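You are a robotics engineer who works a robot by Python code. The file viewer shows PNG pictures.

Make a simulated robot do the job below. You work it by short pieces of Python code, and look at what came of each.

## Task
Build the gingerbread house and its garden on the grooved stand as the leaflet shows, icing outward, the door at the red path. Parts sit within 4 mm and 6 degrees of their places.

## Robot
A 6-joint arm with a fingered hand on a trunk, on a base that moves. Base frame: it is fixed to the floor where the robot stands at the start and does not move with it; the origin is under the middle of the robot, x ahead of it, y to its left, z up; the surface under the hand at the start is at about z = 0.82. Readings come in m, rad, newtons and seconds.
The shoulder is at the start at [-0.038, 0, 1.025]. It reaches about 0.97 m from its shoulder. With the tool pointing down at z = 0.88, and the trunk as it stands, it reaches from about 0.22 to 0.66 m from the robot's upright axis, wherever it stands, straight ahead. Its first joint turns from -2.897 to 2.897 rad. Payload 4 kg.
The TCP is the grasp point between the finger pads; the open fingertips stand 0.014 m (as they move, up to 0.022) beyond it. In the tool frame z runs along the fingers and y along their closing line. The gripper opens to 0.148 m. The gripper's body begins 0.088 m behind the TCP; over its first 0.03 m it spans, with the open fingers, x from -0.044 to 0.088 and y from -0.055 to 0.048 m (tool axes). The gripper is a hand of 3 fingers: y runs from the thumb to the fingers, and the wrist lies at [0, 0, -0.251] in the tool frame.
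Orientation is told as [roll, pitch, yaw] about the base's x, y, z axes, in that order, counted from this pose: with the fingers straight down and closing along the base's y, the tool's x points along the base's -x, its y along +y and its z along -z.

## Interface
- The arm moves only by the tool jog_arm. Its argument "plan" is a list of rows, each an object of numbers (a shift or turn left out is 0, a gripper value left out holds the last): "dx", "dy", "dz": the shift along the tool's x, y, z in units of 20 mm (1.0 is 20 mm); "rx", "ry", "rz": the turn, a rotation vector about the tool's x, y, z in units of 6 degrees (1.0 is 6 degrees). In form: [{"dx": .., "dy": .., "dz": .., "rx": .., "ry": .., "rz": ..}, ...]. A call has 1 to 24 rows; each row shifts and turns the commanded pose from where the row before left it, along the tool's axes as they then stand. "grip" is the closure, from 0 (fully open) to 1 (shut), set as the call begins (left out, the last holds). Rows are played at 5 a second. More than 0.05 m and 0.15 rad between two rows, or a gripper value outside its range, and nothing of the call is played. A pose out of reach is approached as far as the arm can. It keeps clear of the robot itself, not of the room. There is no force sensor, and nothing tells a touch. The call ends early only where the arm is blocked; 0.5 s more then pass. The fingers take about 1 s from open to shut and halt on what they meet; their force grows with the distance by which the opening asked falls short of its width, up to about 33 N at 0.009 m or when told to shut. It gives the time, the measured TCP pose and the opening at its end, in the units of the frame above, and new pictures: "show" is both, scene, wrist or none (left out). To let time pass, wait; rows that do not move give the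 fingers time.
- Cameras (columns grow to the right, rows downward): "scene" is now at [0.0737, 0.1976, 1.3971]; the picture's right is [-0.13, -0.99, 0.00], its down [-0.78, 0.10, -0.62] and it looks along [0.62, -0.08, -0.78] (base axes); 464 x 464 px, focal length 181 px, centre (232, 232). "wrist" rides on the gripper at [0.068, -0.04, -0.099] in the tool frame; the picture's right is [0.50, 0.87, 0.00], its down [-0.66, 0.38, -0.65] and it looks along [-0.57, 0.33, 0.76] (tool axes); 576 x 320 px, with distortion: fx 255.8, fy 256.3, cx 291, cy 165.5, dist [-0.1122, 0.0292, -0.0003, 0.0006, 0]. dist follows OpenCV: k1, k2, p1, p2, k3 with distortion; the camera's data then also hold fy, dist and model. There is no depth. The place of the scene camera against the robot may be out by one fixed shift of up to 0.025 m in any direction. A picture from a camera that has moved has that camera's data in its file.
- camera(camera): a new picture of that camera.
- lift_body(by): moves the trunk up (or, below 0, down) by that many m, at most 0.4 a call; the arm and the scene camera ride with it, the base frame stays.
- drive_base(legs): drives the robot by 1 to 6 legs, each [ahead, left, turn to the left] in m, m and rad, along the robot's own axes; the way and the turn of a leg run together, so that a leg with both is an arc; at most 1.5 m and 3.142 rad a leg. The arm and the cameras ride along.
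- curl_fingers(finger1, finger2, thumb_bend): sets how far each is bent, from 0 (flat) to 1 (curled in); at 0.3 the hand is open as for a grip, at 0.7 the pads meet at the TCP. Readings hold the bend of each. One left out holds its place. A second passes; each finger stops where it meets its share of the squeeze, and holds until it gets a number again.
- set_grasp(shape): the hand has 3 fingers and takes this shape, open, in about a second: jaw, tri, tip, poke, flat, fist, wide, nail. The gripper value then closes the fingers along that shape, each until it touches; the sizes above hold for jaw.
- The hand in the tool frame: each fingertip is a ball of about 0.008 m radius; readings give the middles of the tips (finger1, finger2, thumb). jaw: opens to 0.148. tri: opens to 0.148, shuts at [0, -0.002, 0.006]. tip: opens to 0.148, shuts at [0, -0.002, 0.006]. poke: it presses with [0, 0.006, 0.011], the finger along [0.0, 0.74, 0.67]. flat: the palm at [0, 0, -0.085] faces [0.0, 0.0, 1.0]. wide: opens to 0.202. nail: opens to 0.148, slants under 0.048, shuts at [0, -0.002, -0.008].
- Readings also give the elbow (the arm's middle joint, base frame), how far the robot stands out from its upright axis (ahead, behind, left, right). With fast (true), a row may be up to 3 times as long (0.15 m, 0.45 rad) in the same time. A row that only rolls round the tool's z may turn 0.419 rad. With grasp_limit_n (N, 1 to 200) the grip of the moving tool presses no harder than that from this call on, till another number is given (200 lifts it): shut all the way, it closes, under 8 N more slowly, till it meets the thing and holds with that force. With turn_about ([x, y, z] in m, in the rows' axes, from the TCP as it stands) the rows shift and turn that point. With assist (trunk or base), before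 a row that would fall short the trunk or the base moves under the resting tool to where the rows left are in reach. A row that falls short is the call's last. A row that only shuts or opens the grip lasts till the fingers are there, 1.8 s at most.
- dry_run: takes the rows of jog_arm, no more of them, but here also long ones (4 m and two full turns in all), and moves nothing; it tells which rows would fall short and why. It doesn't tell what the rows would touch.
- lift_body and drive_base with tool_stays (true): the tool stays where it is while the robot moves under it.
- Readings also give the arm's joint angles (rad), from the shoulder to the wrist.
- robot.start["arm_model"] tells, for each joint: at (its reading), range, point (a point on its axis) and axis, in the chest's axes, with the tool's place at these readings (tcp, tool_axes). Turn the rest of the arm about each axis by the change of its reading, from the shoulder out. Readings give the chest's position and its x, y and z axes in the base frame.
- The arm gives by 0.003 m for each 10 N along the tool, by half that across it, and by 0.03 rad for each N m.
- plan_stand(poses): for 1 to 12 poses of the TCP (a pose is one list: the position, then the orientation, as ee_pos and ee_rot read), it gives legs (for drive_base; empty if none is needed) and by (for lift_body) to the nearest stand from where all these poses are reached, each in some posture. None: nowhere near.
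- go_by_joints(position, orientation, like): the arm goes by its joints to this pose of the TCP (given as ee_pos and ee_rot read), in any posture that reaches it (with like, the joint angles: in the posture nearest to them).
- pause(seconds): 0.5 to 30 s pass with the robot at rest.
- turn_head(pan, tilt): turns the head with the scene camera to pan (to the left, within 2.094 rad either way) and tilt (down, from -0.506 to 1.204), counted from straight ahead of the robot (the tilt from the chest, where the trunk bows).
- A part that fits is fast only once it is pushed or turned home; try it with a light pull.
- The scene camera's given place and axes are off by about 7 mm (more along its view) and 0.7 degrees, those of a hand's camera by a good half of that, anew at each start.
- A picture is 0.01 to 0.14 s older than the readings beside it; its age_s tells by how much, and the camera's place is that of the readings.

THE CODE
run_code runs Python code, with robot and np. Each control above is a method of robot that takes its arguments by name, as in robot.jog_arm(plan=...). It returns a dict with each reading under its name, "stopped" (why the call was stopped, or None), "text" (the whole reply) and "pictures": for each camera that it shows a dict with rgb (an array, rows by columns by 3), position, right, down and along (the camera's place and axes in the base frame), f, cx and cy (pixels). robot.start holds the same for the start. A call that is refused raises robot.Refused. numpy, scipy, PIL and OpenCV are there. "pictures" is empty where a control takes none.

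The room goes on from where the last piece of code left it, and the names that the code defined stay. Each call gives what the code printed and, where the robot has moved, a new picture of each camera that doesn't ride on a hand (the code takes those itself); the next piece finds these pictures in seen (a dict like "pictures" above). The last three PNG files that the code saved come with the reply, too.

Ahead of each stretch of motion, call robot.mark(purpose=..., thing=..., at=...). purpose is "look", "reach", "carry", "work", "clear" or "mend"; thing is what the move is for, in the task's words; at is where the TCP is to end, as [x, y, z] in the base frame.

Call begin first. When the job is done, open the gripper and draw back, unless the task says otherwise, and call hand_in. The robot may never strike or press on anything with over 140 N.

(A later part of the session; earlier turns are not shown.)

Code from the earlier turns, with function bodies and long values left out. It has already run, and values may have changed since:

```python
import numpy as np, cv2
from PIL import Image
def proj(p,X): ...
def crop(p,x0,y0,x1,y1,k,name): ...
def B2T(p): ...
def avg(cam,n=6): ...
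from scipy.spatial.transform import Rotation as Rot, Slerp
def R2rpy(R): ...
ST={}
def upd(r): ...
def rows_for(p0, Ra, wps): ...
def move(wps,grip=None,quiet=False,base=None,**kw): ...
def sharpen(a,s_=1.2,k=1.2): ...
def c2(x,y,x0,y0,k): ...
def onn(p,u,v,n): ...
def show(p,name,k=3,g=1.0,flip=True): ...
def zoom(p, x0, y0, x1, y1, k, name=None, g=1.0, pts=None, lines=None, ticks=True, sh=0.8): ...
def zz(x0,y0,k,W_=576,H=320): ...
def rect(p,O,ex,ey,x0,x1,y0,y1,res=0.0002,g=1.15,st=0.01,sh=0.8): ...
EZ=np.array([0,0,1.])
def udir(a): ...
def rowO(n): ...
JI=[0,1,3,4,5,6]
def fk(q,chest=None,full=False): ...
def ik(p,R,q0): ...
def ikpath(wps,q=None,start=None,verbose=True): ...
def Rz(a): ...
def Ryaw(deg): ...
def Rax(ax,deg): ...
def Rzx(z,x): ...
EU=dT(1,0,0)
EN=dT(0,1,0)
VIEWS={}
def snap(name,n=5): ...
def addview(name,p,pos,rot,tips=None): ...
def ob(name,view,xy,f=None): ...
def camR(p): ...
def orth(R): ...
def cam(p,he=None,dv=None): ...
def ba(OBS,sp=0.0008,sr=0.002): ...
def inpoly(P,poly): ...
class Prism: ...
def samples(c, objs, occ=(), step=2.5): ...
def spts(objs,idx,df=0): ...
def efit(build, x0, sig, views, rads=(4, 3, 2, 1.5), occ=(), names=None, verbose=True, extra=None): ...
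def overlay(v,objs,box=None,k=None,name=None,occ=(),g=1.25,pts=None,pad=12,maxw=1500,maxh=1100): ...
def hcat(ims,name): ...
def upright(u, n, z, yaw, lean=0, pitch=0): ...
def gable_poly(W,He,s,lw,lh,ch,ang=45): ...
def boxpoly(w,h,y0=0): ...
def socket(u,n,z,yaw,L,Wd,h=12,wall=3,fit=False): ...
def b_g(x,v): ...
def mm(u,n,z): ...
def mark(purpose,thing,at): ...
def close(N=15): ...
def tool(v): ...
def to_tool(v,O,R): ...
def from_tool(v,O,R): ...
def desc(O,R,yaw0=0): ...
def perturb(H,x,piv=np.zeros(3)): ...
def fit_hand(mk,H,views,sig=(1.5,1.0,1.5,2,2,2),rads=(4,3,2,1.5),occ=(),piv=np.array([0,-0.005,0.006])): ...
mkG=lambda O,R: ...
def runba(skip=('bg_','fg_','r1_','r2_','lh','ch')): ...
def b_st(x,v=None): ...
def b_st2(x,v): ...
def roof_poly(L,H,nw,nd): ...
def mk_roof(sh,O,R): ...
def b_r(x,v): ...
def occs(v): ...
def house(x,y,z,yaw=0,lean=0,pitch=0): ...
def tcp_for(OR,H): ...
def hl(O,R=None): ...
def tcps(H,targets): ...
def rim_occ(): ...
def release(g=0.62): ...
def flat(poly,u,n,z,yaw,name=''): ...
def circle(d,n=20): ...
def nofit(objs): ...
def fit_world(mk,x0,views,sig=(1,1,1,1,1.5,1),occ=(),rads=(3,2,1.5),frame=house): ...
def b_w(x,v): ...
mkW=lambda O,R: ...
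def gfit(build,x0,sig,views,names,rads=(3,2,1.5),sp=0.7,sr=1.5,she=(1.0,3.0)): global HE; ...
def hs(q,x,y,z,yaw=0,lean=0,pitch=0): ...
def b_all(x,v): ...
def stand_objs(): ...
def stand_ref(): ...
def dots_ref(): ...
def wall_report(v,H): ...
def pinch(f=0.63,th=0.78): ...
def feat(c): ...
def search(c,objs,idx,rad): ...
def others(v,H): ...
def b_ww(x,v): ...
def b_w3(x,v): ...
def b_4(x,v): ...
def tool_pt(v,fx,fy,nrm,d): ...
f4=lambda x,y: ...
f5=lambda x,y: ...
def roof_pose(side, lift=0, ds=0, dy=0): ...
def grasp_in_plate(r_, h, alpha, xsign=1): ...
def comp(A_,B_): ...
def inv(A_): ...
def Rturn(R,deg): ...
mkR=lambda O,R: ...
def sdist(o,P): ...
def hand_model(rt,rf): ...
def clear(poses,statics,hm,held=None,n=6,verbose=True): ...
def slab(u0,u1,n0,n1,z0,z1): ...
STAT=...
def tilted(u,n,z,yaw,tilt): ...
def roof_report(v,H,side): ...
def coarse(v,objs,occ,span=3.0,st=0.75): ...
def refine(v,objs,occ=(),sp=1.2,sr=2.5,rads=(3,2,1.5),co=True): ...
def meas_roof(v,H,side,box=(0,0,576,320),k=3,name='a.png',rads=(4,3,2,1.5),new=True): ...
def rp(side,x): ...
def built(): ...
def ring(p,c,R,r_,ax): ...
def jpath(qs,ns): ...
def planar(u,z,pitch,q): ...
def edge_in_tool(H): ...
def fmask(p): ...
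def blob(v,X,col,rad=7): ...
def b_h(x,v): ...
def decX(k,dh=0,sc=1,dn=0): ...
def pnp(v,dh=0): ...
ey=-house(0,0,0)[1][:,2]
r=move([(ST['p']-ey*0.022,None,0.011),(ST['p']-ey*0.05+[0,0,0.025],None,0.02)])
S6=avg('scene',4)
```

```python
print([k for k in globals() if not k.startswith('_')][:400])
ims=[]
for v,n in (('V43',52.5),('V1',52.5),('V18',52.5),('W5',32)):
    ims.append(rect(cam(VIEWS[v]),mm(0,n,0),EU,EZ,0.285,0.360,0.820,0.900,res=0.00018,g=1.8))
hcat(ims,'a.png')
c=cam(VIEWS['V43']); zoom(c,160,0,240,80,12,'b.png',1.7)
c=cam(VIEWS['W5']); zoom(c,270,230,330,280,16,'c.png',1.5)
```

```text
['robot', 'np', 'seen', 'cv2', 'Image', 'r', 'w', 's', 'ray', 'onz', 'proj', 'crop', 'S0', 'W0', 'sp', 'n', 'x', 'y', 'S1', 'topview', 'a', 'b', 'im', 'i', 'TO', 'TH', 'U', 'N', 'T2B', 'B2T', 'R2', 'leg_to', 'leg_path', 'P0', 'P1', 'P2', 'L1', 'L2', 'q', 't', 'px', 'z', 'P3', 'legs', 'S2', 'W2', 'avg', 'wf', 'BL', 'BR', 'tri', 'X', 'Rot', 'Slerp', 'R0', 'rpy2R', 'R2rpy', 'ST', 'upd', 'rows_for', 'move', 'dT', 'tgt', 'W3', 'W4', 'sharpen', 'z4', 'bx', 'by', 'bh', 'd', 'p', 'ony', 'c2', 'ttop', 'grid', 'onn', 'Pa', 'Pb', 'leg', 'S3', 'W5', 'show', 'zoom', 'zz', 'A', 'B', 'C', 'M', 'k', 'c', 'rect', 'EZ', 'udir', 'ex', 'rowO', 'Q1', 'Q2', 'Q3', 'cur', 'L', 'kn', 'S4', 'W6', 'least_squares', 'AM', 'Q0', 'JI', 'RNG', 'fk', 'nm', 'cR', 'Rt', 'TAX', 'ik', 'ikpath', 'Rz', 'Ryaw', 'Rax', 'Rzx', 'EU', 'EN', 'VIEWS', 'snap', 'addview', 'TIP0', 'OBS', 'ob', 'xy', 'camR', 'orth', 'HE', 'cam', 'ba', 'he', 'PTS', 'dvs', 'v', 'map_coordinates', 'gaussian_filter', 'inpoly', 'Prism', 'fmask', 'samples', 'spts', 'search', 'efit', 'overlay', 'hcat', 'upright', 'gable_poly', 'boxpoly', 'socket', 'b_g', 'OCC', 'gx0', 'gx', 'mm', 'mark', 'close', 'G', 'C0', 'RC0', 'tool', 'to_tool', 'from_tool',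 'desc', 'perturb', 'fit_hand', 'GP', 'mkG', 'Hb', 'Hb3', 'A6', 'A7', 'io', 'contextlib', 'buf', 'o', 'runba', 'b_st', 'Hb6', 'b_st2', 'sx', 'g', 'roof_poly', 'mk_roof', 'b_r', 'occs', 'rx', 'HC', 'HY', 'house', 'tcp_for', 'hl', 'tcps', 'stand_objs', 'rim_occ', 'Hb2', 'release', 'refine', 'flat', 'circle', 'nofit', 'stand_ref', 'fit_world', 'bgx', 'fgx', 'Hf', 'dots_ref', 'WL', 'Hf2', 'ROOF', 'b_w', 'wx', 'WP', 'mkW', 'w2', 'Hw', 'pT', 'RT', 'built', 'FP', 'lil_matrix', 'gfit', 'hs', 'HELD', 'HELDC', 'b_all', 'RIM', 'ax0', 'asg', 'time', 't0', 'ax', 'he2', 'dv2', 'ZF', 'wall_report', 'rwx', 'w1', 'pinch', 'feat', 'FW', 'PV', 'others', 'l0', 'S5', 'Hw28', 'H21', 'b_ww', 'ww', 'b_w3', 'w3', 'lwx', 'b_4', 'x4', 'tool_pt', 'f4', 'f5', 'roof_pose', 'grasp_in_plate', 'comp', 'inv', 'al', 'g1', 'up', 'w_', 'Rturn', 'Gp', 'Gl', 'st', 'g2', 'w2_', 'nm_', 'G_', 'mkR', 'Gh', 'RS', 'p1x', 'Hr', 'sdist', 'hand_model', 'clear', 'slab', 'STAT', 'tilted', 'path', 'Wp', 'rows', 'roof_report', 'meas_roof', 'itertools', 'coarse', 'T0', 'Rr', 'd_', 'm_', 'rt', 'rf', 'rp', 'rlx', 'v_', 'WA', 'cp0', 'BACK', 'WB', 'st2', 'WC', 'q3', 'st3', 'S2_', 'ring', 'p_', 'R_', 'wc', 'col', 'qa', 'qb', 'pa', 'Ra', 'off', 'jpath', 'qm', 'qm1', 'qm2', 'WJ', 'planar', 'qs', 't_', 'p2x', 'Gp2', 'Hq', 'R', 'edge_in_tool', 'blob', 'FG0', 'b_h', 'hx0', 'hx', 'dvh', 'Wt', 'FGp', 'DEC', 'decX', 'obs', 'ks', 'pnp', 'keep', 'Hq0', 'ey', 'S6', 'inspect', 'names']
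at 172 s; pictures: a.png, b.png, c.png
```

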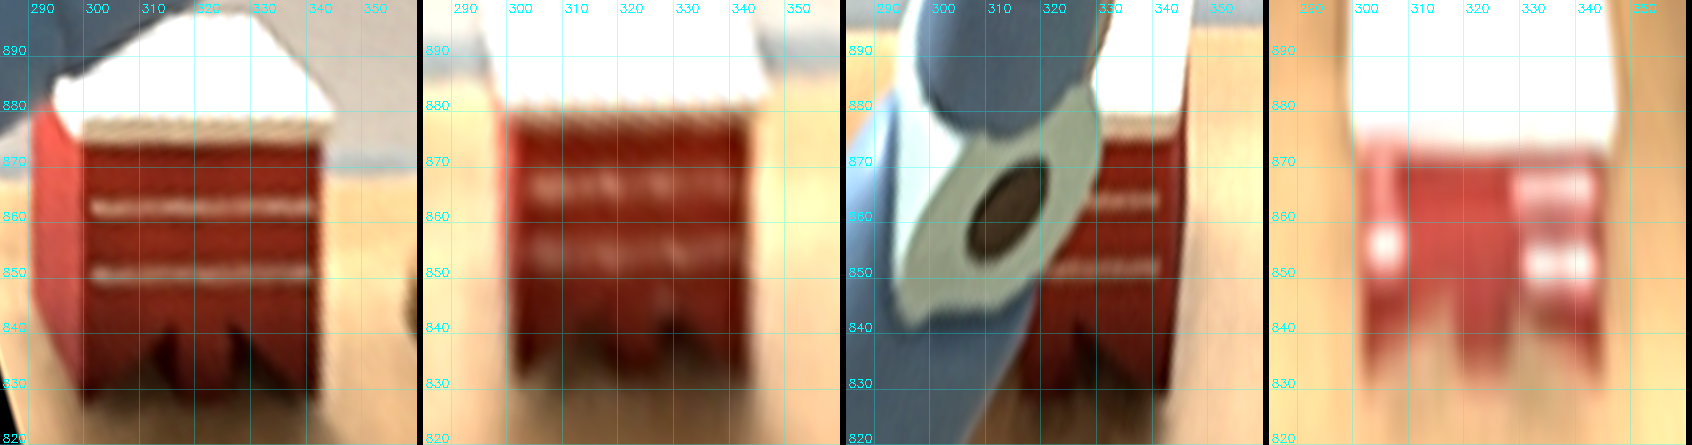

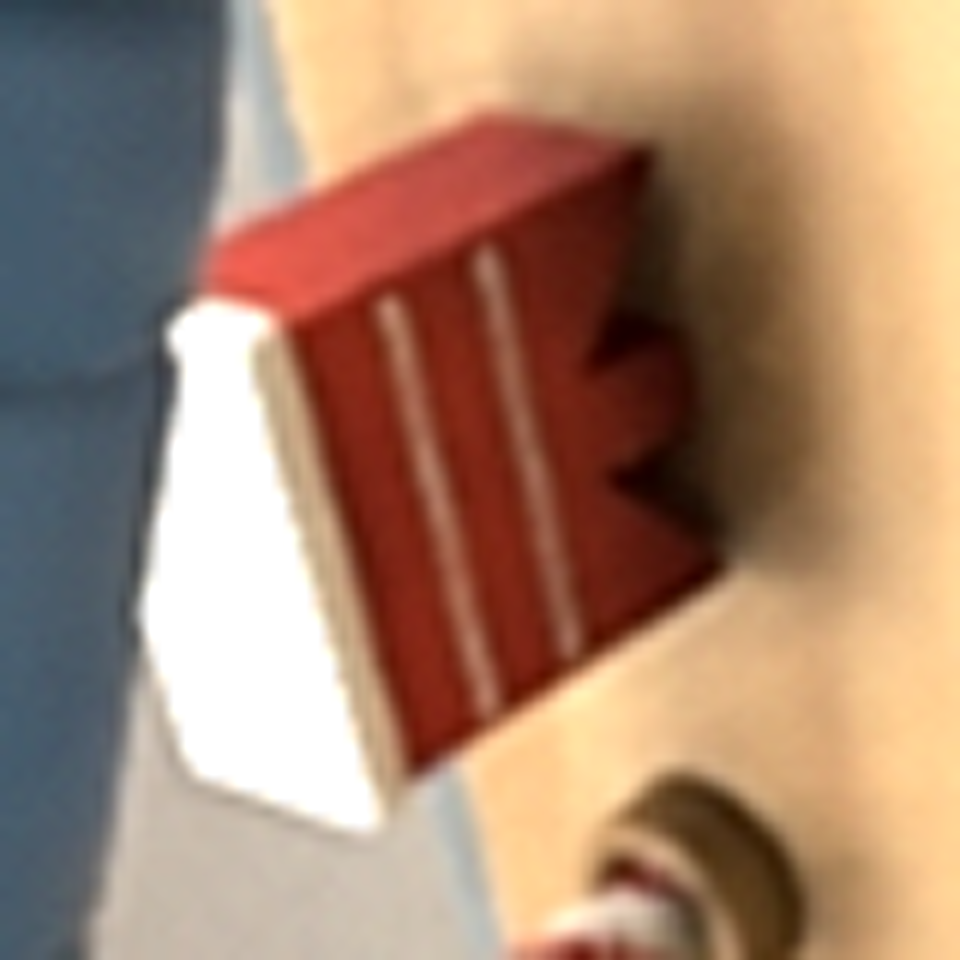

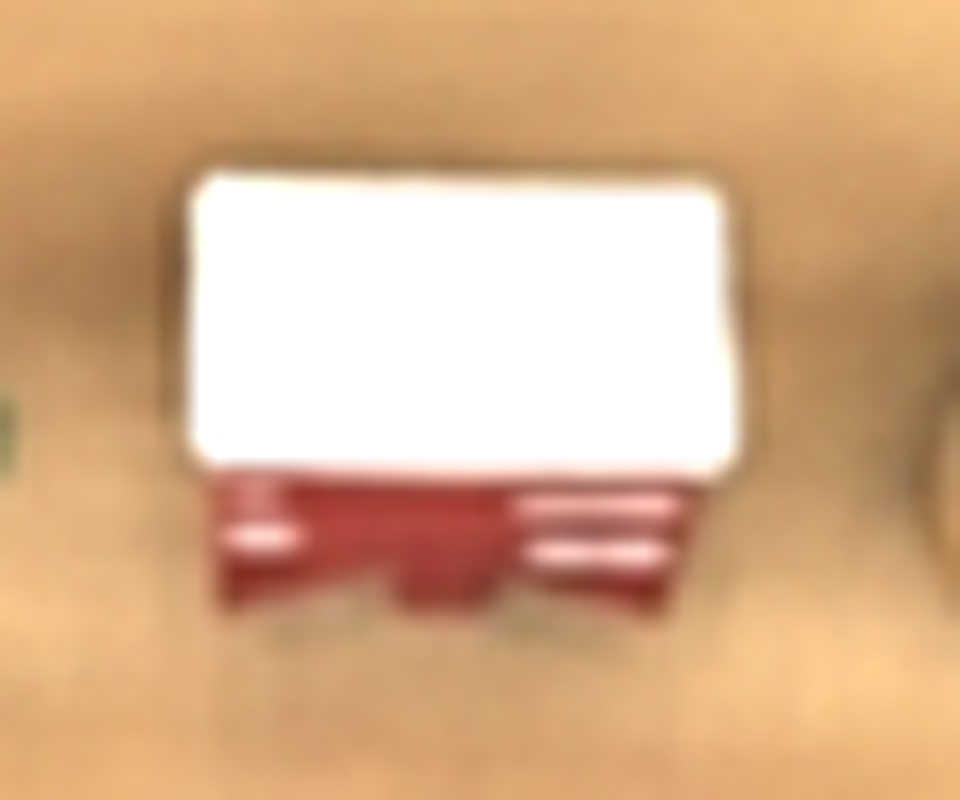

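```python
def chim_poly(w,h,tw,vh,ch=2):
    return np.array([[w/2,0],[w/2,h],[-w/2,h],[-w/2,0],[-tw/2,vh],[-tw/2,ch],[-tw/2+ch,0],[tw/2-ch,0],[tw/2,ch],[tw/2,vh]])/1000
def mk_chim(P,O,R):
    w,h,t,tw,vh,cw,ct,chh=P
    return [Prism(chim_poly(w,h,tw,vh),t/1000,O,R),Prism(boxpoly(cw,chh,h),ct/1000,O,R)]
def b_c(x,v): return mk_chim(x[4:],*upright(x[0],x[1],x[2],x[3]))
cx0=[321.7,42,830,-0.8, 42,47,20,10,15,44,22,4]
cx=efit(b_c,cx0,[2,2,1,1.5, 2,2,2,1.5,2,2,2,1.5],['V43','V44','V18','V1','W5'],rads=(3,2,1.5),names='u n z yaw w h t tw vh cw ct chh'.split())
hcat([overlay(v,b_c(cx,v),k=7,g=1.6) for v in ['V43','V18','V1','W5']],'a.png')
ims=[]
for v,n in (('V27',46),('V18',46),('V26',46),('W5',39)):
    ims.append(rect(cam(VIEWS[v]),mm(0,n,0),EU,EZ,0.200,0.290,0.820,0.910,res=0.0002,g=1.8))
hcat(ims,'b.png')
ims=[]
for v,n in (('V47',140),('V44',140),('V1',140),('W5',133)):
    ims.append(rect(cam(VIEWS[v]),mm(0,n,0),EU,EZ,0.360,0.450,0.820,0.920,res=0.0002,g=1.8))
hcat(ims,'c.png')
```

```text
{'V43': 91, 'V44': 6, 'V18': 73, 'V1': 71, 'W5': 62} rms 0.51
u=321.15(0.15) n=42.69(0.19) z=828.30(0.55) yaw=-1.00(0.49) w=43.88(0.29) h=48.46(0.63) t=20.20(0.59) tw=9.73(0.84) vh=13.76(1.07) cw=46.59(0.47) ct=25.53(0.47) chh=5.22(0.40)
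at 172 s; pictures: a.png, b.png, c.png
```

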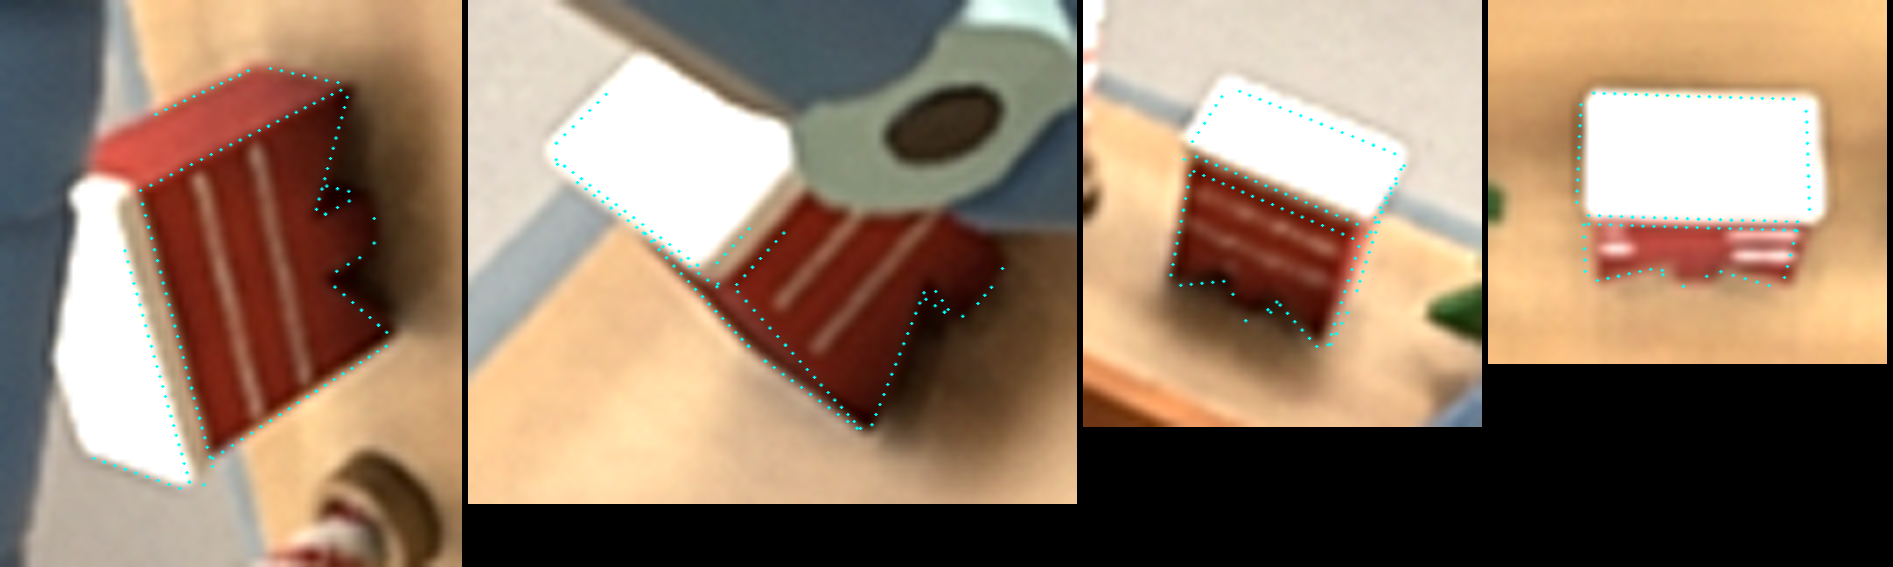

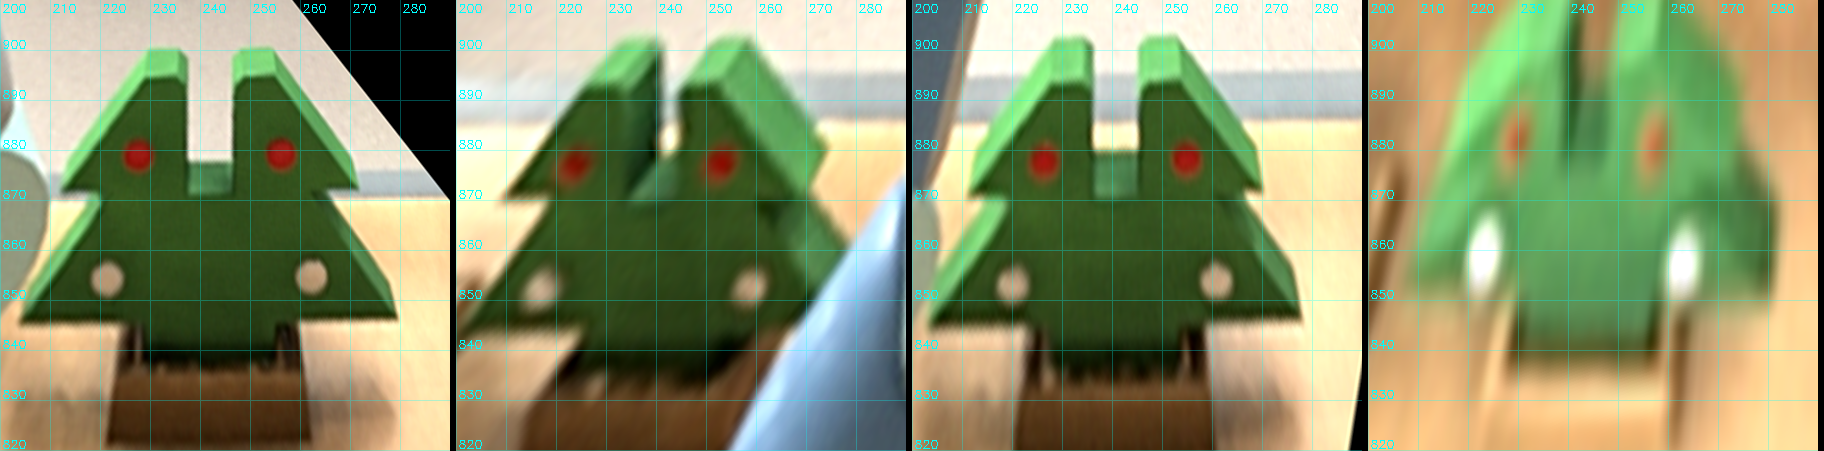

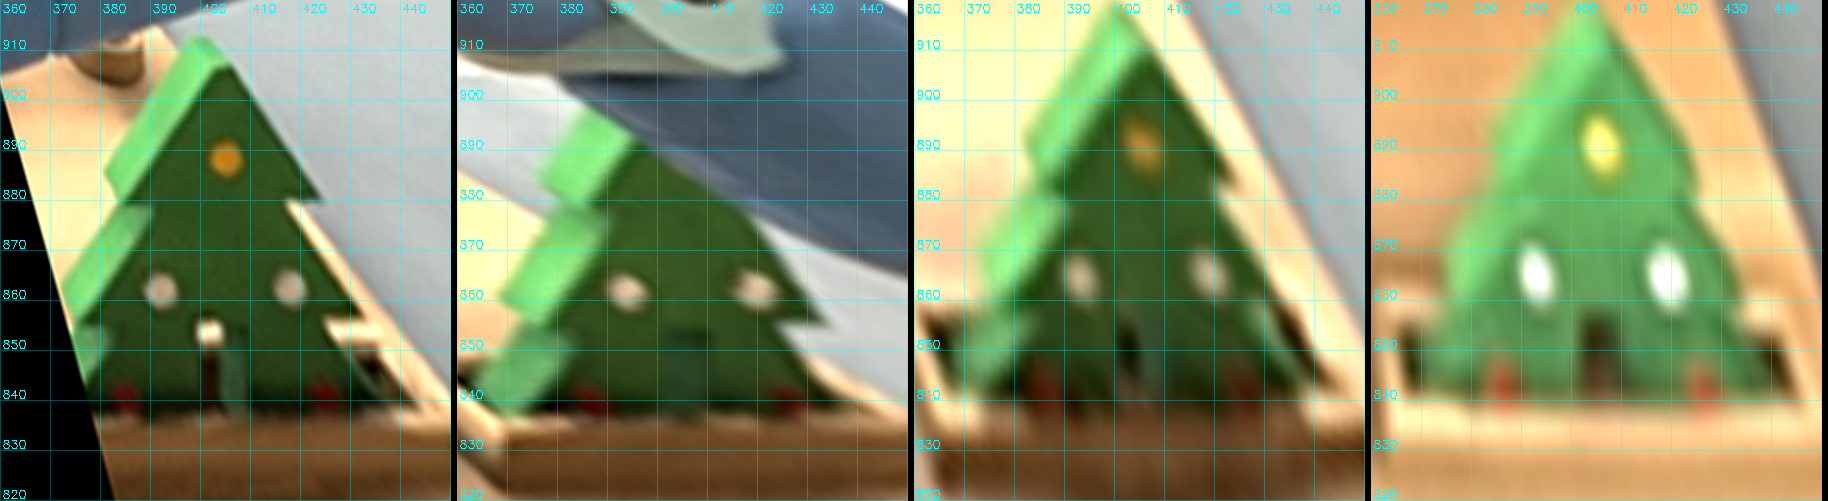

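```python
CH=[43.0,47.5,20.2,10,15,45.5,24,5]
mkC=lambda O,R:mk_chim(CH,O,R)
rrx=np.array([0,-0.6,0,0,0,0.])
STAT['rr']=mkR(*rp(1,rrx))[0]
def tree_lo_poly(P=(13,16,38,22,25,29.5,12,23.5,4.6,25)):
    tw,th,a,b,h1,c,d,h2,s,sb=P
    r=[[tw,0],[tw,th],[a,th],[b,th+h1],[c,th+h1],[d,th+h1+h2],[s,th+h1+h2],[s,th+sb]]
    return np.array(r+[[-x,y] for x,y in r[::-1]])/1000
def tree_up_poly(P=(38,22,25,29.5,12.5,25,19,1.5,27,4.6,25)):
    a,b,h1,c,d,h2,e,f,h3,s,sb=P
    r=[[s,sb],[s,0],[a,0],[b,h1],[c,h1],[d,h1+h2],[e,h1+h2],[f,h1+h2+h3]]
    return np.array(r+[[-x,y] for x,y in r[::-1]])/1000
RACK={'tl':Prism(tree_lo_poly(),0.007,*upright(242.5,43,830,-0.8)),'tu':Prism(tree_up_poly(),0.007,*upright(404.5,136.5,830,-0.8)),
      's1':slab(376,388,35,47,830,902),'s2':slab(424,436,35,47,830,902),'fe':slab(120,200,40,47,830,880),'ch':mkC(*upright(321.5,42.5,830,-0.8))[0],'rack':slab(100,460,10,360,820,842)}
qn=np.array(ST['joint angles'])
Pc=(mm(321.5,42.5-11,945),Ryaw(179.2))
qt,e=ik(*Pc,np.array([0.44,0.6,0,1.3,0,1.2,1.5])); print(qt.round(2),e)
for t in np.linspace(0,1,9):
    q=qn*(1-t)+qt*t; p,R,pts=fk(q,full=True); print(round(t,2),(B2T(p)*1000).round(0),'z-axis',np.array([R[:,2]@EU,R[:,2]@EN,R[2,2]]).round(2),'wrist',(B2T(p-0.251*R[:,2])*1000).round(0),q[JI].round(2))
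for nm,P in (('chim',(mm(372,523,1000),Ryaw(181.4))),('tree0',(mm(514,547,872),Ryaw(181.4))),('tree12',(mm(514,547,872),Rax(EN,-12)@Ryaw(181.4))),('treeup20',(mm(514,547,905),Rax(EU,20)@Ryaw(-88.6))),('fence',(mm(505,432,870),Ryaw(181.4)))):
    print(nm,(B2T(P[0]-0.251*P[1][:,2])*1000).round(0),ik(*P,qt),robot.plan_stand(poses=[list(P[0])+list(R2rpy(P[1]))]))
```

```text
[0.47 0.54 0.   1.65 0.08 0.84 1.06] 3.2453335352029856e-12
0.0 [388. 411. 976.] z-axis [0.03 0.99 0.13] wrist [380. 163. 945.] [ 0.19  1.04  1.49 -1.64 -1.78  1.22]
0.12 [480. 372. 961.] z-axis [ 0.4   0.91 -0.06] wrist [380. 143. 977.] [ 0.23  0.98  1.51 -1.43 -1.45  1.2 ]
0.25 [554. 294. 952.] z-axis [ 0.7   0.68 -0.22] wrist [ 378.  124. 1009.] [ 0.26  0.92  1.53 -1.21 -1.12  1.18]
0.38 [590. 193. 947.] z-axis [ 0.86  0.35 -0.37] wrist [ 374.  105. 1041.] [ 0.3   0.85  1.55 -1.   -0.8   1.16]
0.5 [581.  93. 941.] z-axis [ 0.85  0.02 -0.52] wrist [ 367.   88. 1072.] [ 0.33  0.79  1.57 -0.78 -0.47  1.14]
0.62 [534.  16. 933.] z-axis [ 0.7  -0.22 -0.68] wrist [ 359.   72. 1104.] [ 0.37  0.73  1.59 -0.57 -0.14  1.12]
0.75 [463. -21. 926.] z-axis [ 0.46 -0.31 -0.83] wrist [ 348.   57. 1135.] [ 0.4   0.66  1.61 -0.35  0.19  1.1 ]
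0.88 [387. -13. 927.] z-axis [ 0.2  -0.23 -0.95] wrist [ 336.   43. 1166.] [ 0.44  0.6   1.63 -0.13  0.51  1.08]
1.0 [322.  32. 945.] z-axis [ 0. -0. -1.] wrist [ 321.   32. 1196.] [0.47 0.54 1.65 0.08 0.84 1.06]
chim [ 372.  523. 1251.] (array([-0.45558798,  0.57916729,  0.        ,  1.38366496, -0.0670849 ,
        1.0601519 ,  2.02970436]), np.float64(3.276545990768416e-09)) {'stopped': None, 'text': 'legs: []\nby: 0.0', 'legs': [], 'by': 0.0, 'pictures': {}}
tree0 [ 514.  547. 1123.] (array([-0.38979244,  1.34937302,  0.        ,  0.21076426, -0.05093726,
        1.4490555 ,  1.93717324]), np.float64(0.004404204234569986)) {'stopped': None, 'text': 'legs: [[0.6, -0.3, 0.0], [0.0, 0.0, 1.571]]\nby: -0.2', 'legs': [[0.6, -0.3, 0.0], [0.0, 0.0, 1.571]], 'by': -0.2, 'pictures': {}}
tree12 [ 462.  547. 1118.] (array([-0.41824481,  1.02963389,  0.        ,  0.89785386, -0.17388113,
        0.90643753,  2.04916653]), np.float64(2.3550454517579454e-10)) {'stopped': None, 'text': 'legs: []\nby: 0.0', 'legs': [], 'by': 0.0, 'pictures': {}}
treeup20 [ 514.  461. 1141.] (array([-0.27658954,  1.08285896,  0.        ,  0.7030006 ,  0.32882712,
        1.15196832,  0.12324295]), np.float64(1.7163273382626328e-09)) {'stopped': None, 'text': 'legs: [[0.0, 0.075, 0.0], [0.0, 0.0, 0.524]]\nby: 0.0', 'legs': [[0.0, 0.075, 0.0], [0.0, 0.0, 0.524]], 'by': 0.0, 'pictures': {}}
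fence [ 505.  432. 1121.] (array([-0.23766861,  1.03392274,  0.        ,  0.86207771, -0.03492397,
        1.1165079 ,  1.79575997]), np.float64(5.0767081018796886e-14)) {'stopped': None, 'text': 'legs: []\nby: 0.0', 'legs': [], 'by': 0.0, 'pictures': {}}
at 172 s; pictures: scene
```

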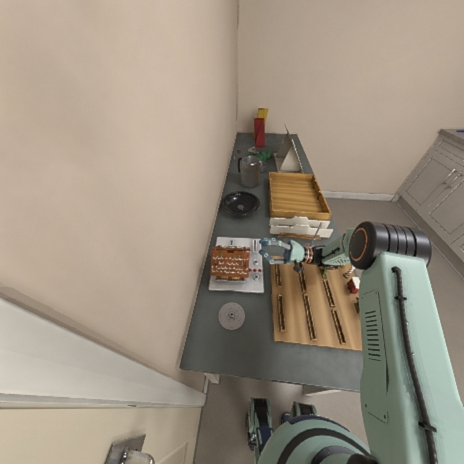

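```python
def bez(qs,n):
    out=[]
    for t in np.linspace(0,1,n+1):
        P=[np.array(q,float) for q in qs]
        while len(P)>1: P=[a*(1-t)+b*t for a,b in zip(P[:-1],P[1:])]
        out.append(P[0])
    return out
Pc=(mm(321.5,42.5-11,935),Ryaw(179.2))
qt,e=ik(*Pc,np.array([0.44,0.6,0,1.3,0,1.2,1.5]))
q1=np.array([0.30,0.45,0,1.75,-1.35,-1.45,1.2]); q2=np.array([0.45,0.10,0,2.0,0.25,-0.35,1.0])
Q=bez([qn,q1,q2,qt],22)
p0,R0_=fk(qn); off=ST['p']-p0; print(off*1000)
W=[]
for i,q in enumerate(Q):
    p,R=fk(q); s_=1-i/22; W.append((p+off*s_,R))
    print(i,(B2T(p)*1000).round(0),np.array([R[:,2]@EU,R[:,2]@EN,R[2,2]]).round(2),'wrist',(B2T(p-0.251*R[:,2])*1000).round(0),q[JI].round(2), '' if i==0 else 'step %.0f mm %.2f rad'%(1000*np.linalg.norm(W[-1][0]-W[-2][0]),np.linalg.norm(Rot.from_matrix(W[-2][1].T@R).as_rotvec())))
clear(W[::2],{**STAT,**RACK},hand_model(35,35))
```

```text
[-1.77373963 -0.61532313  1.7059997 ]
0 [388. 411. 976.] [0.03 0.99 0.13] wrist [380. 163. 945.] [ 0.19  1.04  1.49 -1.64 -1.78  1.22] 
1 [ 408.  403. 1006.] [0.11 0.99 0.1 ] wrist [381. 155. 982.] [ 0.21  0.96  1.52 -1.59 -1.73  1.22] step 37 mm 0.10 rad
2 [ 429.  392. 1036.] [0.2  0.98 0.07] wrist [ 379.  147. 1017.] [ 0.22  0.89  1.56 -1.53 -1.67  1.21] step 38 mm 0.11 rad
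3 [ 452.  378. 1065.] [0.31 0.95 0.06] wrist [ 375.  140. 1050.] [ 0.24  0.82  1.59 -1.46 -1.6   1.2 ] step 39 mm 0.12 rad
4 [ 475.  360. 1093.] [0.43 0.9  0.05] wrist [ 368.  133. 1080.] [ 0.25  0.75  1.63 -1.37 -1.53  1.19] step 41 mm 0.13 rad
5 [ 498.  337. 1119.] [0.55 0.84 0.05] wrist [ 360.  127. 1108.] [ 0.27  0.68  1.66 -1.28 -1.44  1.18] step 42 mm 0.14 rad
6 [ 519.  309. 1144.] [0.67 0.75 0.04] wrist [ 352.  122. 1133.] [ 0.29  0.62  1.69 -1.17 -1.35  1.17] step 43 mm 0.15 rad
7 [ 536.  276. 1165.] [0.77 0.63 0.04] wrist [ 342.  117. 1155.] [ 0.3   0.57  1.72 -1.07 -1.25  1.16] step 43 mm 0.16 rad
8 [ 550.  238. 1183.] [0.87 0.5  0.03] wrist [ 332.  112. 1175.] [ 0.32  0.52  1.74 -0.95 -1.15  1.15] step 44 mm 0.16 rad
9 [ 557.  197. 1195.] [0.94 0.35 0.01] wrist [ 323.  108. 1192.] [ 0.33  0.48  1.76 -0.84 -1.04  1.14] step 43 mm 0.16 rad
10 [ 559.  155. 1201.] [ 0.98  0.2  -0.02] wrist [ 314.  104. 1206.] [ 0.35  0.44  1.78 -0.72 -0.92  1.12] step 43 mm 0.17 rad
11 [ 556.  113. 1199.] [ 1.    0.05 -0.08] wrist [ 306.  100. 1218.] [ 0.36  0.41  1.8  -0.61 -0.79  1.11] step 41 mm 0.17 rad
12 [ 546.   75. 1191.] [ 0.99 -0.08 -0.15] wrist [ 299.   96. 1228.] [ 0.38  0.38  1.81 -0.5  -0.67  1.1 ] step 40 mm 0.17 rad
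13 [ 532.   42. 1176.] [ 0.95 -0.2  -0.24] wrist [ 293.   91. 1235.] [ 0.39  0.36  1.82 -0.39 -0.53  1.09] step 39 mm 0.17 rad
14 [ 514.   16. 1154.] [ 0.9  -0.28 -0.34] wrist [ 289.   87. 1240.] [ 0.41  0.35  1.82 -0.29 -0.39  1.08] step 38 mm 0.17 rad
15 [ 493.   -3. 1129.] [ 0.82 -0.34 -0.45] wrist [ 286.   82. 1243.] [ 0.42  0.35  1.82 -0.2  -0.25  1.07] step 38 mm 0.17 rad
16 [ 471.  -14. 1099.] [ 0.74 -0.36 -0.57] wrist [ 286.   76. 1243.] [ 0.43  0.35  1.82 -0.11 -0.11  1.06] step 38 mm 0.17 rad
17 [ 448.  -16. 1069.] [ 0.64 -0.34 -0.69] wrist [ 287.   70. 1241.] [ 0.44  0.36  1.8  -0.04  0.04  1.05] step 38 mm 0.17 rad
18 [ 425.  -13. 1038.] [ 0.54 -0.3  -0.79] wrist [ 290.   63. 1236.] [0.45 0.38 1.79 0.02 0.19 1.05] step 39 mm 0.17 rad
19 [ 401.   -4. 1009.] [ 0.42 -0.24 -0.88] wrist [ 295.   56. 1229.] [0.46 0.41 1.76 0.06 0.35 1.05] step 39 mm 0.17 rad
20 [376.   8. 981.] [ 0.29 -0.16 -0.94] wrist [ 302.   48. 1218.] [0.46 0.45 1.73 0.09 0.5  1.05] step 39 mm 0.17 rad
21 [349.  21. 957.] [ 0.15 -0.08 -0.99] wrist [ 311.   40. 1204.] [0.47 0.5  1.7  0.09 0.66 1.05] step 38 mm 0.17 rad
22 [322.  32. 935.] [ 0. -0. -1.] wrist [ 321.   32. 1186.] [0.47 0.55 1.65 0.08 0.82 1.06] step 37 mm 0.17 rad
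0 {'hand': (np.float64(-16.6), 'wrist', 'tu')}
1 {'hand': (np.float64(46.7), 'wrist', 'tu')}
2 {'hand': (np.float64(106.4), 'wrist', 'spike')}
3 {'hand': (np.float64(122.7), 'palm', 'spike')}
4 {'hand': (np.float64(136.4), 'thumb', 'spike')}
5 {'hand': (np.float64(140.9), 'thumb', 'spike')}
6 {'hand': (np.float64(146.2), 'thumb', 'spike')}
7 {'hand': (np.float64(149.3), 'thumb', 'spike')}
8 {'hand': (np.float64(112.8), 'thumb', 's2')}
9 {'hand': (np.float64(60.2), 'thumb', 's1')}
10 {'hand': (np.float64(34.1), 'f1', 's1')}
at 172 s; pictures: none, as the robot has not moved
```

```python
s=avg('scene',5)
print(proj(s,np.array([mm(404.5,136.5,907),mm(380,163,945),mm(321,42,880)])))
im=np.clip(sharpen(s['rgb'],1.0,0.8)*1.2,0,255).astype('uint8')[205:305,255:375]
Image.fromarray(cv2.resize(im,None,fx=10,fy=10,interpolation=cv2.INTER_CUBIC)).save('a.png')
show(VIEWS['V52'],'b.png',3,1.2)
```

```text
[[330.91065417 259.36018219]
 [329.43591606 258.18534819]
 [360.08915664 283.6190106 ]]
at 172 s; pictures: a.png, b.png
```

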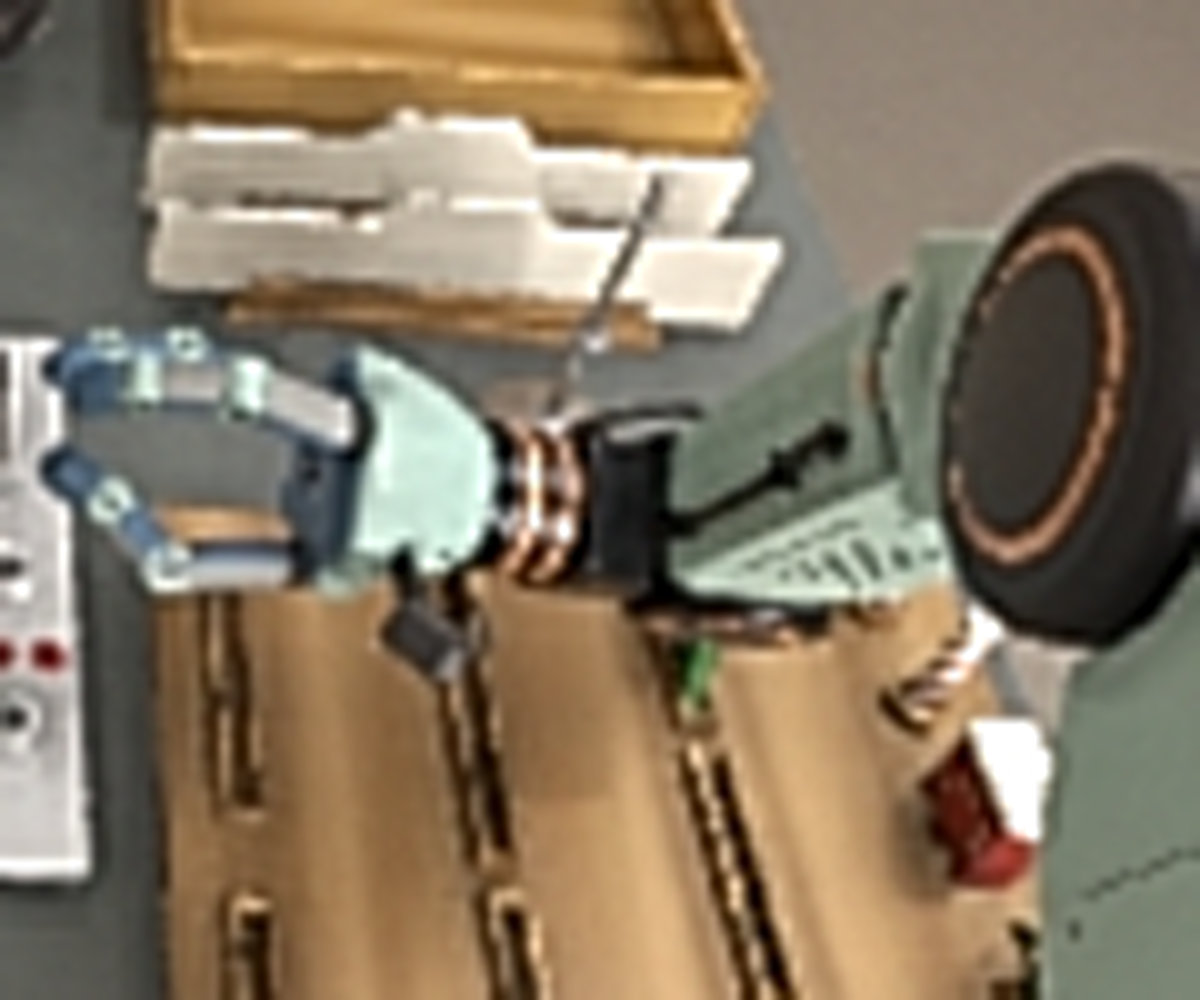

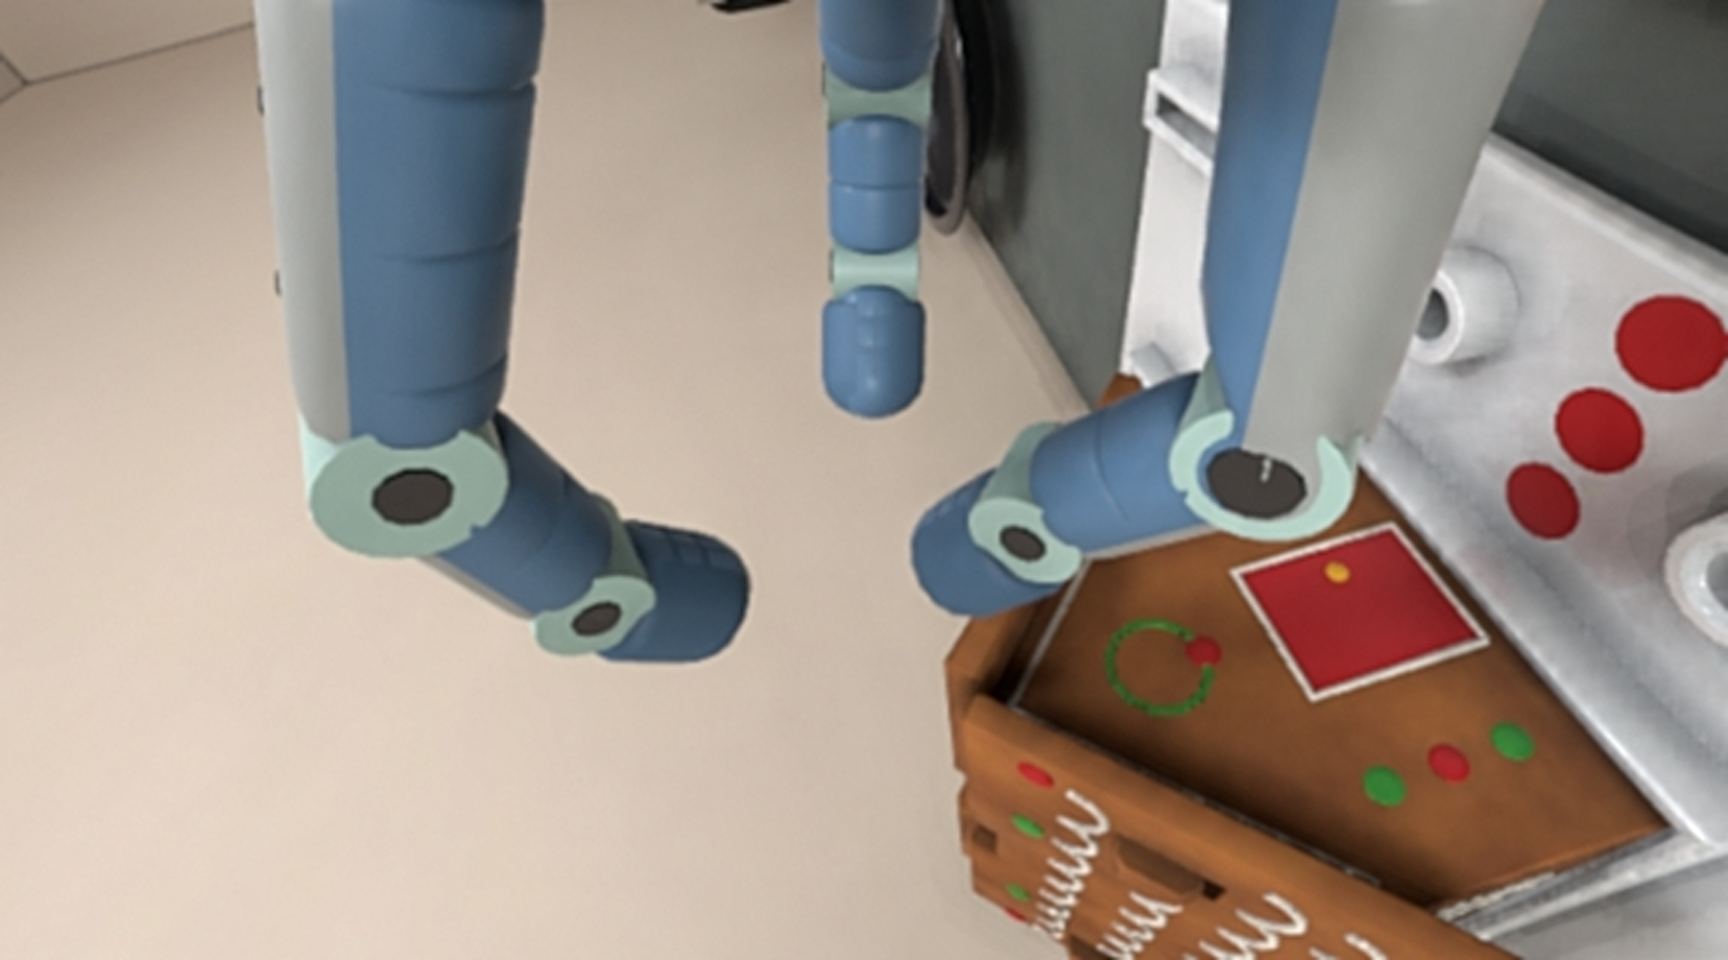

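```python
def resample(Q,off=None,smax=0.047,rmax=0.146):
    P=[fk(q) for q in Q]; s=[0]
    for a,b in zip(P[:-1],P[1:]): s.append(s[-1]+max(np.linalg.norm(b[0]-a[0])/smax,np.linalg.norm(Rot.from_matrix(a[1].T@b[1]).as_rotvec())/rmax))
    n=int(np.ceil(s[-1])); Qa=np.array(Q)
    return [np.array([np.interp(x,s,Qa[:,j]) for j in range(7)]) for x in np.linspace(0,s[-1],n+1)]
q1=np.array([0.28,0.62,0,1.80,-1.35,-1.45,1.2]); q2=np.array([0.42,0.22,0,2.2,0.15,-0.35,1.0])
Q=resample(bez([qn,q1,q2,qt],200)); n=len(Q)-1
W=[]
for i,q in enumerate(Q):
    p,R=fk(q); s_=1-i/n; W.append((p+off*s_,R))
    print(i,(B2T(p)*1000).round(0),np.array([R[:,2]@EU,R[:,2]@EN,R[2,2]]).round(2),'wrist',(B2T(p-0.251*R[:,2])*1000).round(0),q[JI].round(2))
clear(W[::2],{**STAT,**RACK},hand_model(35,35))
WJ=[(p,R,0.05,0.15) for p,R in W[1:]]
rows=rows_for(ST['p'],ST['R'],WJ); print(len(rows))
print(robot.dry_run(plan=rows)['text'])
```

```text
0 [388. 411. 976.] [0.03 0.99 0.13] wrist [380. 163. 945.] [ 0.19  1.04  1.49 -1.64 -1.78  1.22]
1 [ 414.  400. 1004.] [0.16 0.98 0.08] wrist [372. 153. 983.] [ 0.21  0.95  1.56 -1.56 -1.69  1.21]
2 [ 438.  385. 1025.] [0.3  0.95 0.05] wrist [ 364.  146. 1012.] [ 0.23  0.88  1.62 -1.47 -1.61  1.2 ]
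3 [ 462.  367. 1041.] [0.43 0.9  0.02] wrist [ 355.  140. 1035.] [ 0.25  0.81  1.66 -1.37 -1.52  1.19]
4 [ 484.  344. 1055.] [ 0.55  0.83 -0.  ] wrist [ 346.  135. 1055.] [ 0.26  0.76  1.71 -1.28 -1.43  1.18]
5 [ 503.  318. 1065.] [ 0.66  0.75 -0.03] wrist [ 336.  131. 1073.] [ 0.27  0.71  1.75 -1.18 -1.34  1.17]
6 [ 518.  288. 1073.] [ 0.76  0.65 -0.06] wrist [ 327.  126. 1088.] [ 0.29  0.67  1.78 -1.08 -1.25  1.16]
7 [ 530.  256. 1078.] [ 0.84  0.53 -0.1 ] wrist [ 319.  123. 1102.] [ 0.3   0.63  1.81 -0.98 -1.15  1.15]
8 [ 537.  222. 1081.] [ 0.9   0.41 -0.14] wrist [ 310.  119. 1115.] [ 0.31  0.59  1.84 -0.88 -1.05  1.14]
9 [ 539.  187. 1080.] [ 0.94  0.28 -0.18] wrist [ 303.  116. 1126.] [ 0.33  0.56  1.86 -0.79 -0.95  1.13]
10 [ 536.  152. 1076.] [ 0.96  0.16 -0.24] wrist [ 295.  112. 1136.] [ 0.34  0.53  1.88 -0.69 -0.85  1.12]
11 [ 528.  119. 1070.] [ 0.95  0.04 -0.3 ] wrist [ 289.  109. 1145.] [ 0.35  0.5   1.9  -0.6  -0.74  1.1 ]
12 [ 516.   88. 1061.] [ 0.93 -0.07 -0.37] wrist [ 284.  105. 1154.] [ 0.36  0.48  1.91 -0.5  -0.63  1.09]
13 [ 500.   61. 1049.] [ 0.88 -0.16 -0.45] wrist [ 279.  101. 1161.] [ 0.38  0.46  1.92 -0.41 -0.51  1.08]
14 [ 481.   39. 1035.] [ 0.82 -0.23 -0.53] wrist [ 276.   97. 1168.] [ 0.39  0.45  1.92 -0.33 -0.39  1.08]
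15 [ 460.   22. 1020.] [ 0.74 -0.28 -0.61] wrist [ 274.   92. 1173.] [ 0.4   0.43  1.92 -0.24 -0.26  1.07]
16 [ 438.   11. 1004.] [ 0.65 -0.3  -0.7 ] wrist [ 274.   86. 1178.] [ 0.41  0.43  1.91 -0.17 -0.12  1.06]
17 [416.   6. 988.] [ 0.56 -0.3  -0.78] wrist [ 276.   80. 1183.] [ 0.42  0.43  1.9  -0.09  0.01  1.05]
18 [394.   6. 973.] [ 0.45 -0.27 -0.85] wrist [ 280.   73. 1186.] [ 0.43  0.44  1.87 -0.03  0.16  1.05]
19 [374.  11. 959.] [ 0.35 -0.22 -0.91] wrist [ 286.   65. 1188.] [0.44 0.45 1.84 0.02 0.31 1.05]
20 [355.  18. 948.] [ 0.24 -0.15 -0.96] wrist [ 295.   55. 1189.] [0.45 0.47 1.79 0.06 0.48 1.05]
21 [338.  26. 940.] [ 0.12 -0.07 -0.99] wrist [ 307.   44. 1189.] [0.46 0.51 1.73 0.08 0.64 1.05]
22 [322.  32. 935.] [ 0. -0. -1.] wrist [ 321.   32. 1186.] [0.47 0.55 1.65 0.08 0.82 1.06]
0 {'hand': (np.float64(-16.6), 'wrist', 'tu')}
1 {'hand': (np.float64(45.8), 'wrist', 'tu')}
2 {'hand': (np.float64(69.4), 'f2', 'spike')}
3 {'hand': (np.float64(62.9), 'f2', 'spike')}
4 {'hand': (np.float64(40.5), 'thumb', 'spike')}
5 {'hand': (np.float64(36.3), 'thumb', 'spike')}
6 {'hand': (np.float64(49.8), 'thumb', 'spike')}
7 {'hand': (np.float64(73.1), 'thumb', 's2')}
8 {'hand': (np.float64(46.9), 'thumb', 's1')}
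9 {'hand': (np.float64(32.9), 'thumb', 's1')}
10 {'hand': (np.float64(32.9), 'thumb', 's1')}
22
every row is in reach
fingertips at the last pose, as now bent (base frame): [[0.563, -0.237, 0.925], [0.509, -0.22, 0.924], [0.546, -0.198, 0.925]]
at 172 s; pictures: scene
```

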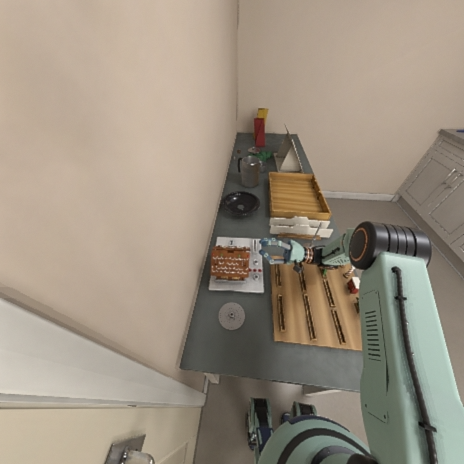

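```python
Pc=(mm(321.5,42.5-11,940),Ryaw(179.2))
qt,e=ik(*Pc,qt)
q1=np.array([0.28,0.54,0,1.80,-1.35,-1.45,1.2]); q2=np.array([0.42,0.14,0,2.2,0.15,-0.35,1.0])
Q=resample(bez([qn,q1,q2,qt],200)); n=len(Q)-1
W=[(fk(q)[0]+off*(1-i/n),fk(q)[1]) for i,q in enumerate(Q)]
clear(W[2::3],{**STAT,**RACK},hand_model(40,40))
WJ=[(p,R,0.05,0.15) for p,R in W[1:]]
rows=rows_for(ST['p'],ST['R'],WJ); print(len(rows))
d=robot.dry_run(plan=rows)['text']; print(d)
if d.startswith('every row') and len(rows)<=24:
    mark('reach','chimney',Pc[0]); r=move(WJ,grip=0.56); print(ST['joint angles'],ST['fingertips'])
    snap('V53'); show(VIEWS['V53'],'a.png',3,1.2)
```

```text
0 {'hand': (np.float64(55.4), 'wrist', 'tu')}
1 {'hand': (np.float64(95.3), 'f2', 'spike')}
2 {'hand': (np.float64(74.6), 'thumb', 'spike')}
3 {'hand': (np.float64(71.3), 'thumb', 'spike')}
4 {'hand': (np.float64(93.2), 'thumb', 'spike')}
5 {'hand': (np.float64(51.3), 'thumb', 's1')}
6 {'hand': (np.float64(36.6), 'f1', 's1')}
23
every row is in reach
fingertips at the last pose, as now bent (base frame): [[0.562, -0.237, 0.931], [0.509, -0.22, 0.93], [0.545, -0.198, 0.931]]
rows 23 t 177.4 stopped None T [0.3216 0.0305 0.9378] err mm [-0.2 -1.  -2.2] rot [-0.004, 0.005, 2.835] w 0.0643
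[0.473, 0.55, 0.0, 1.653, 0.091, 0.819, 1.052] [[0.0356, 0.021, 0.0065], [-0.0353, 0.0208, 0.0067], [0.0007, -0.0397, 0.0061]]
at 177 s; pictures: scene, a.png
```

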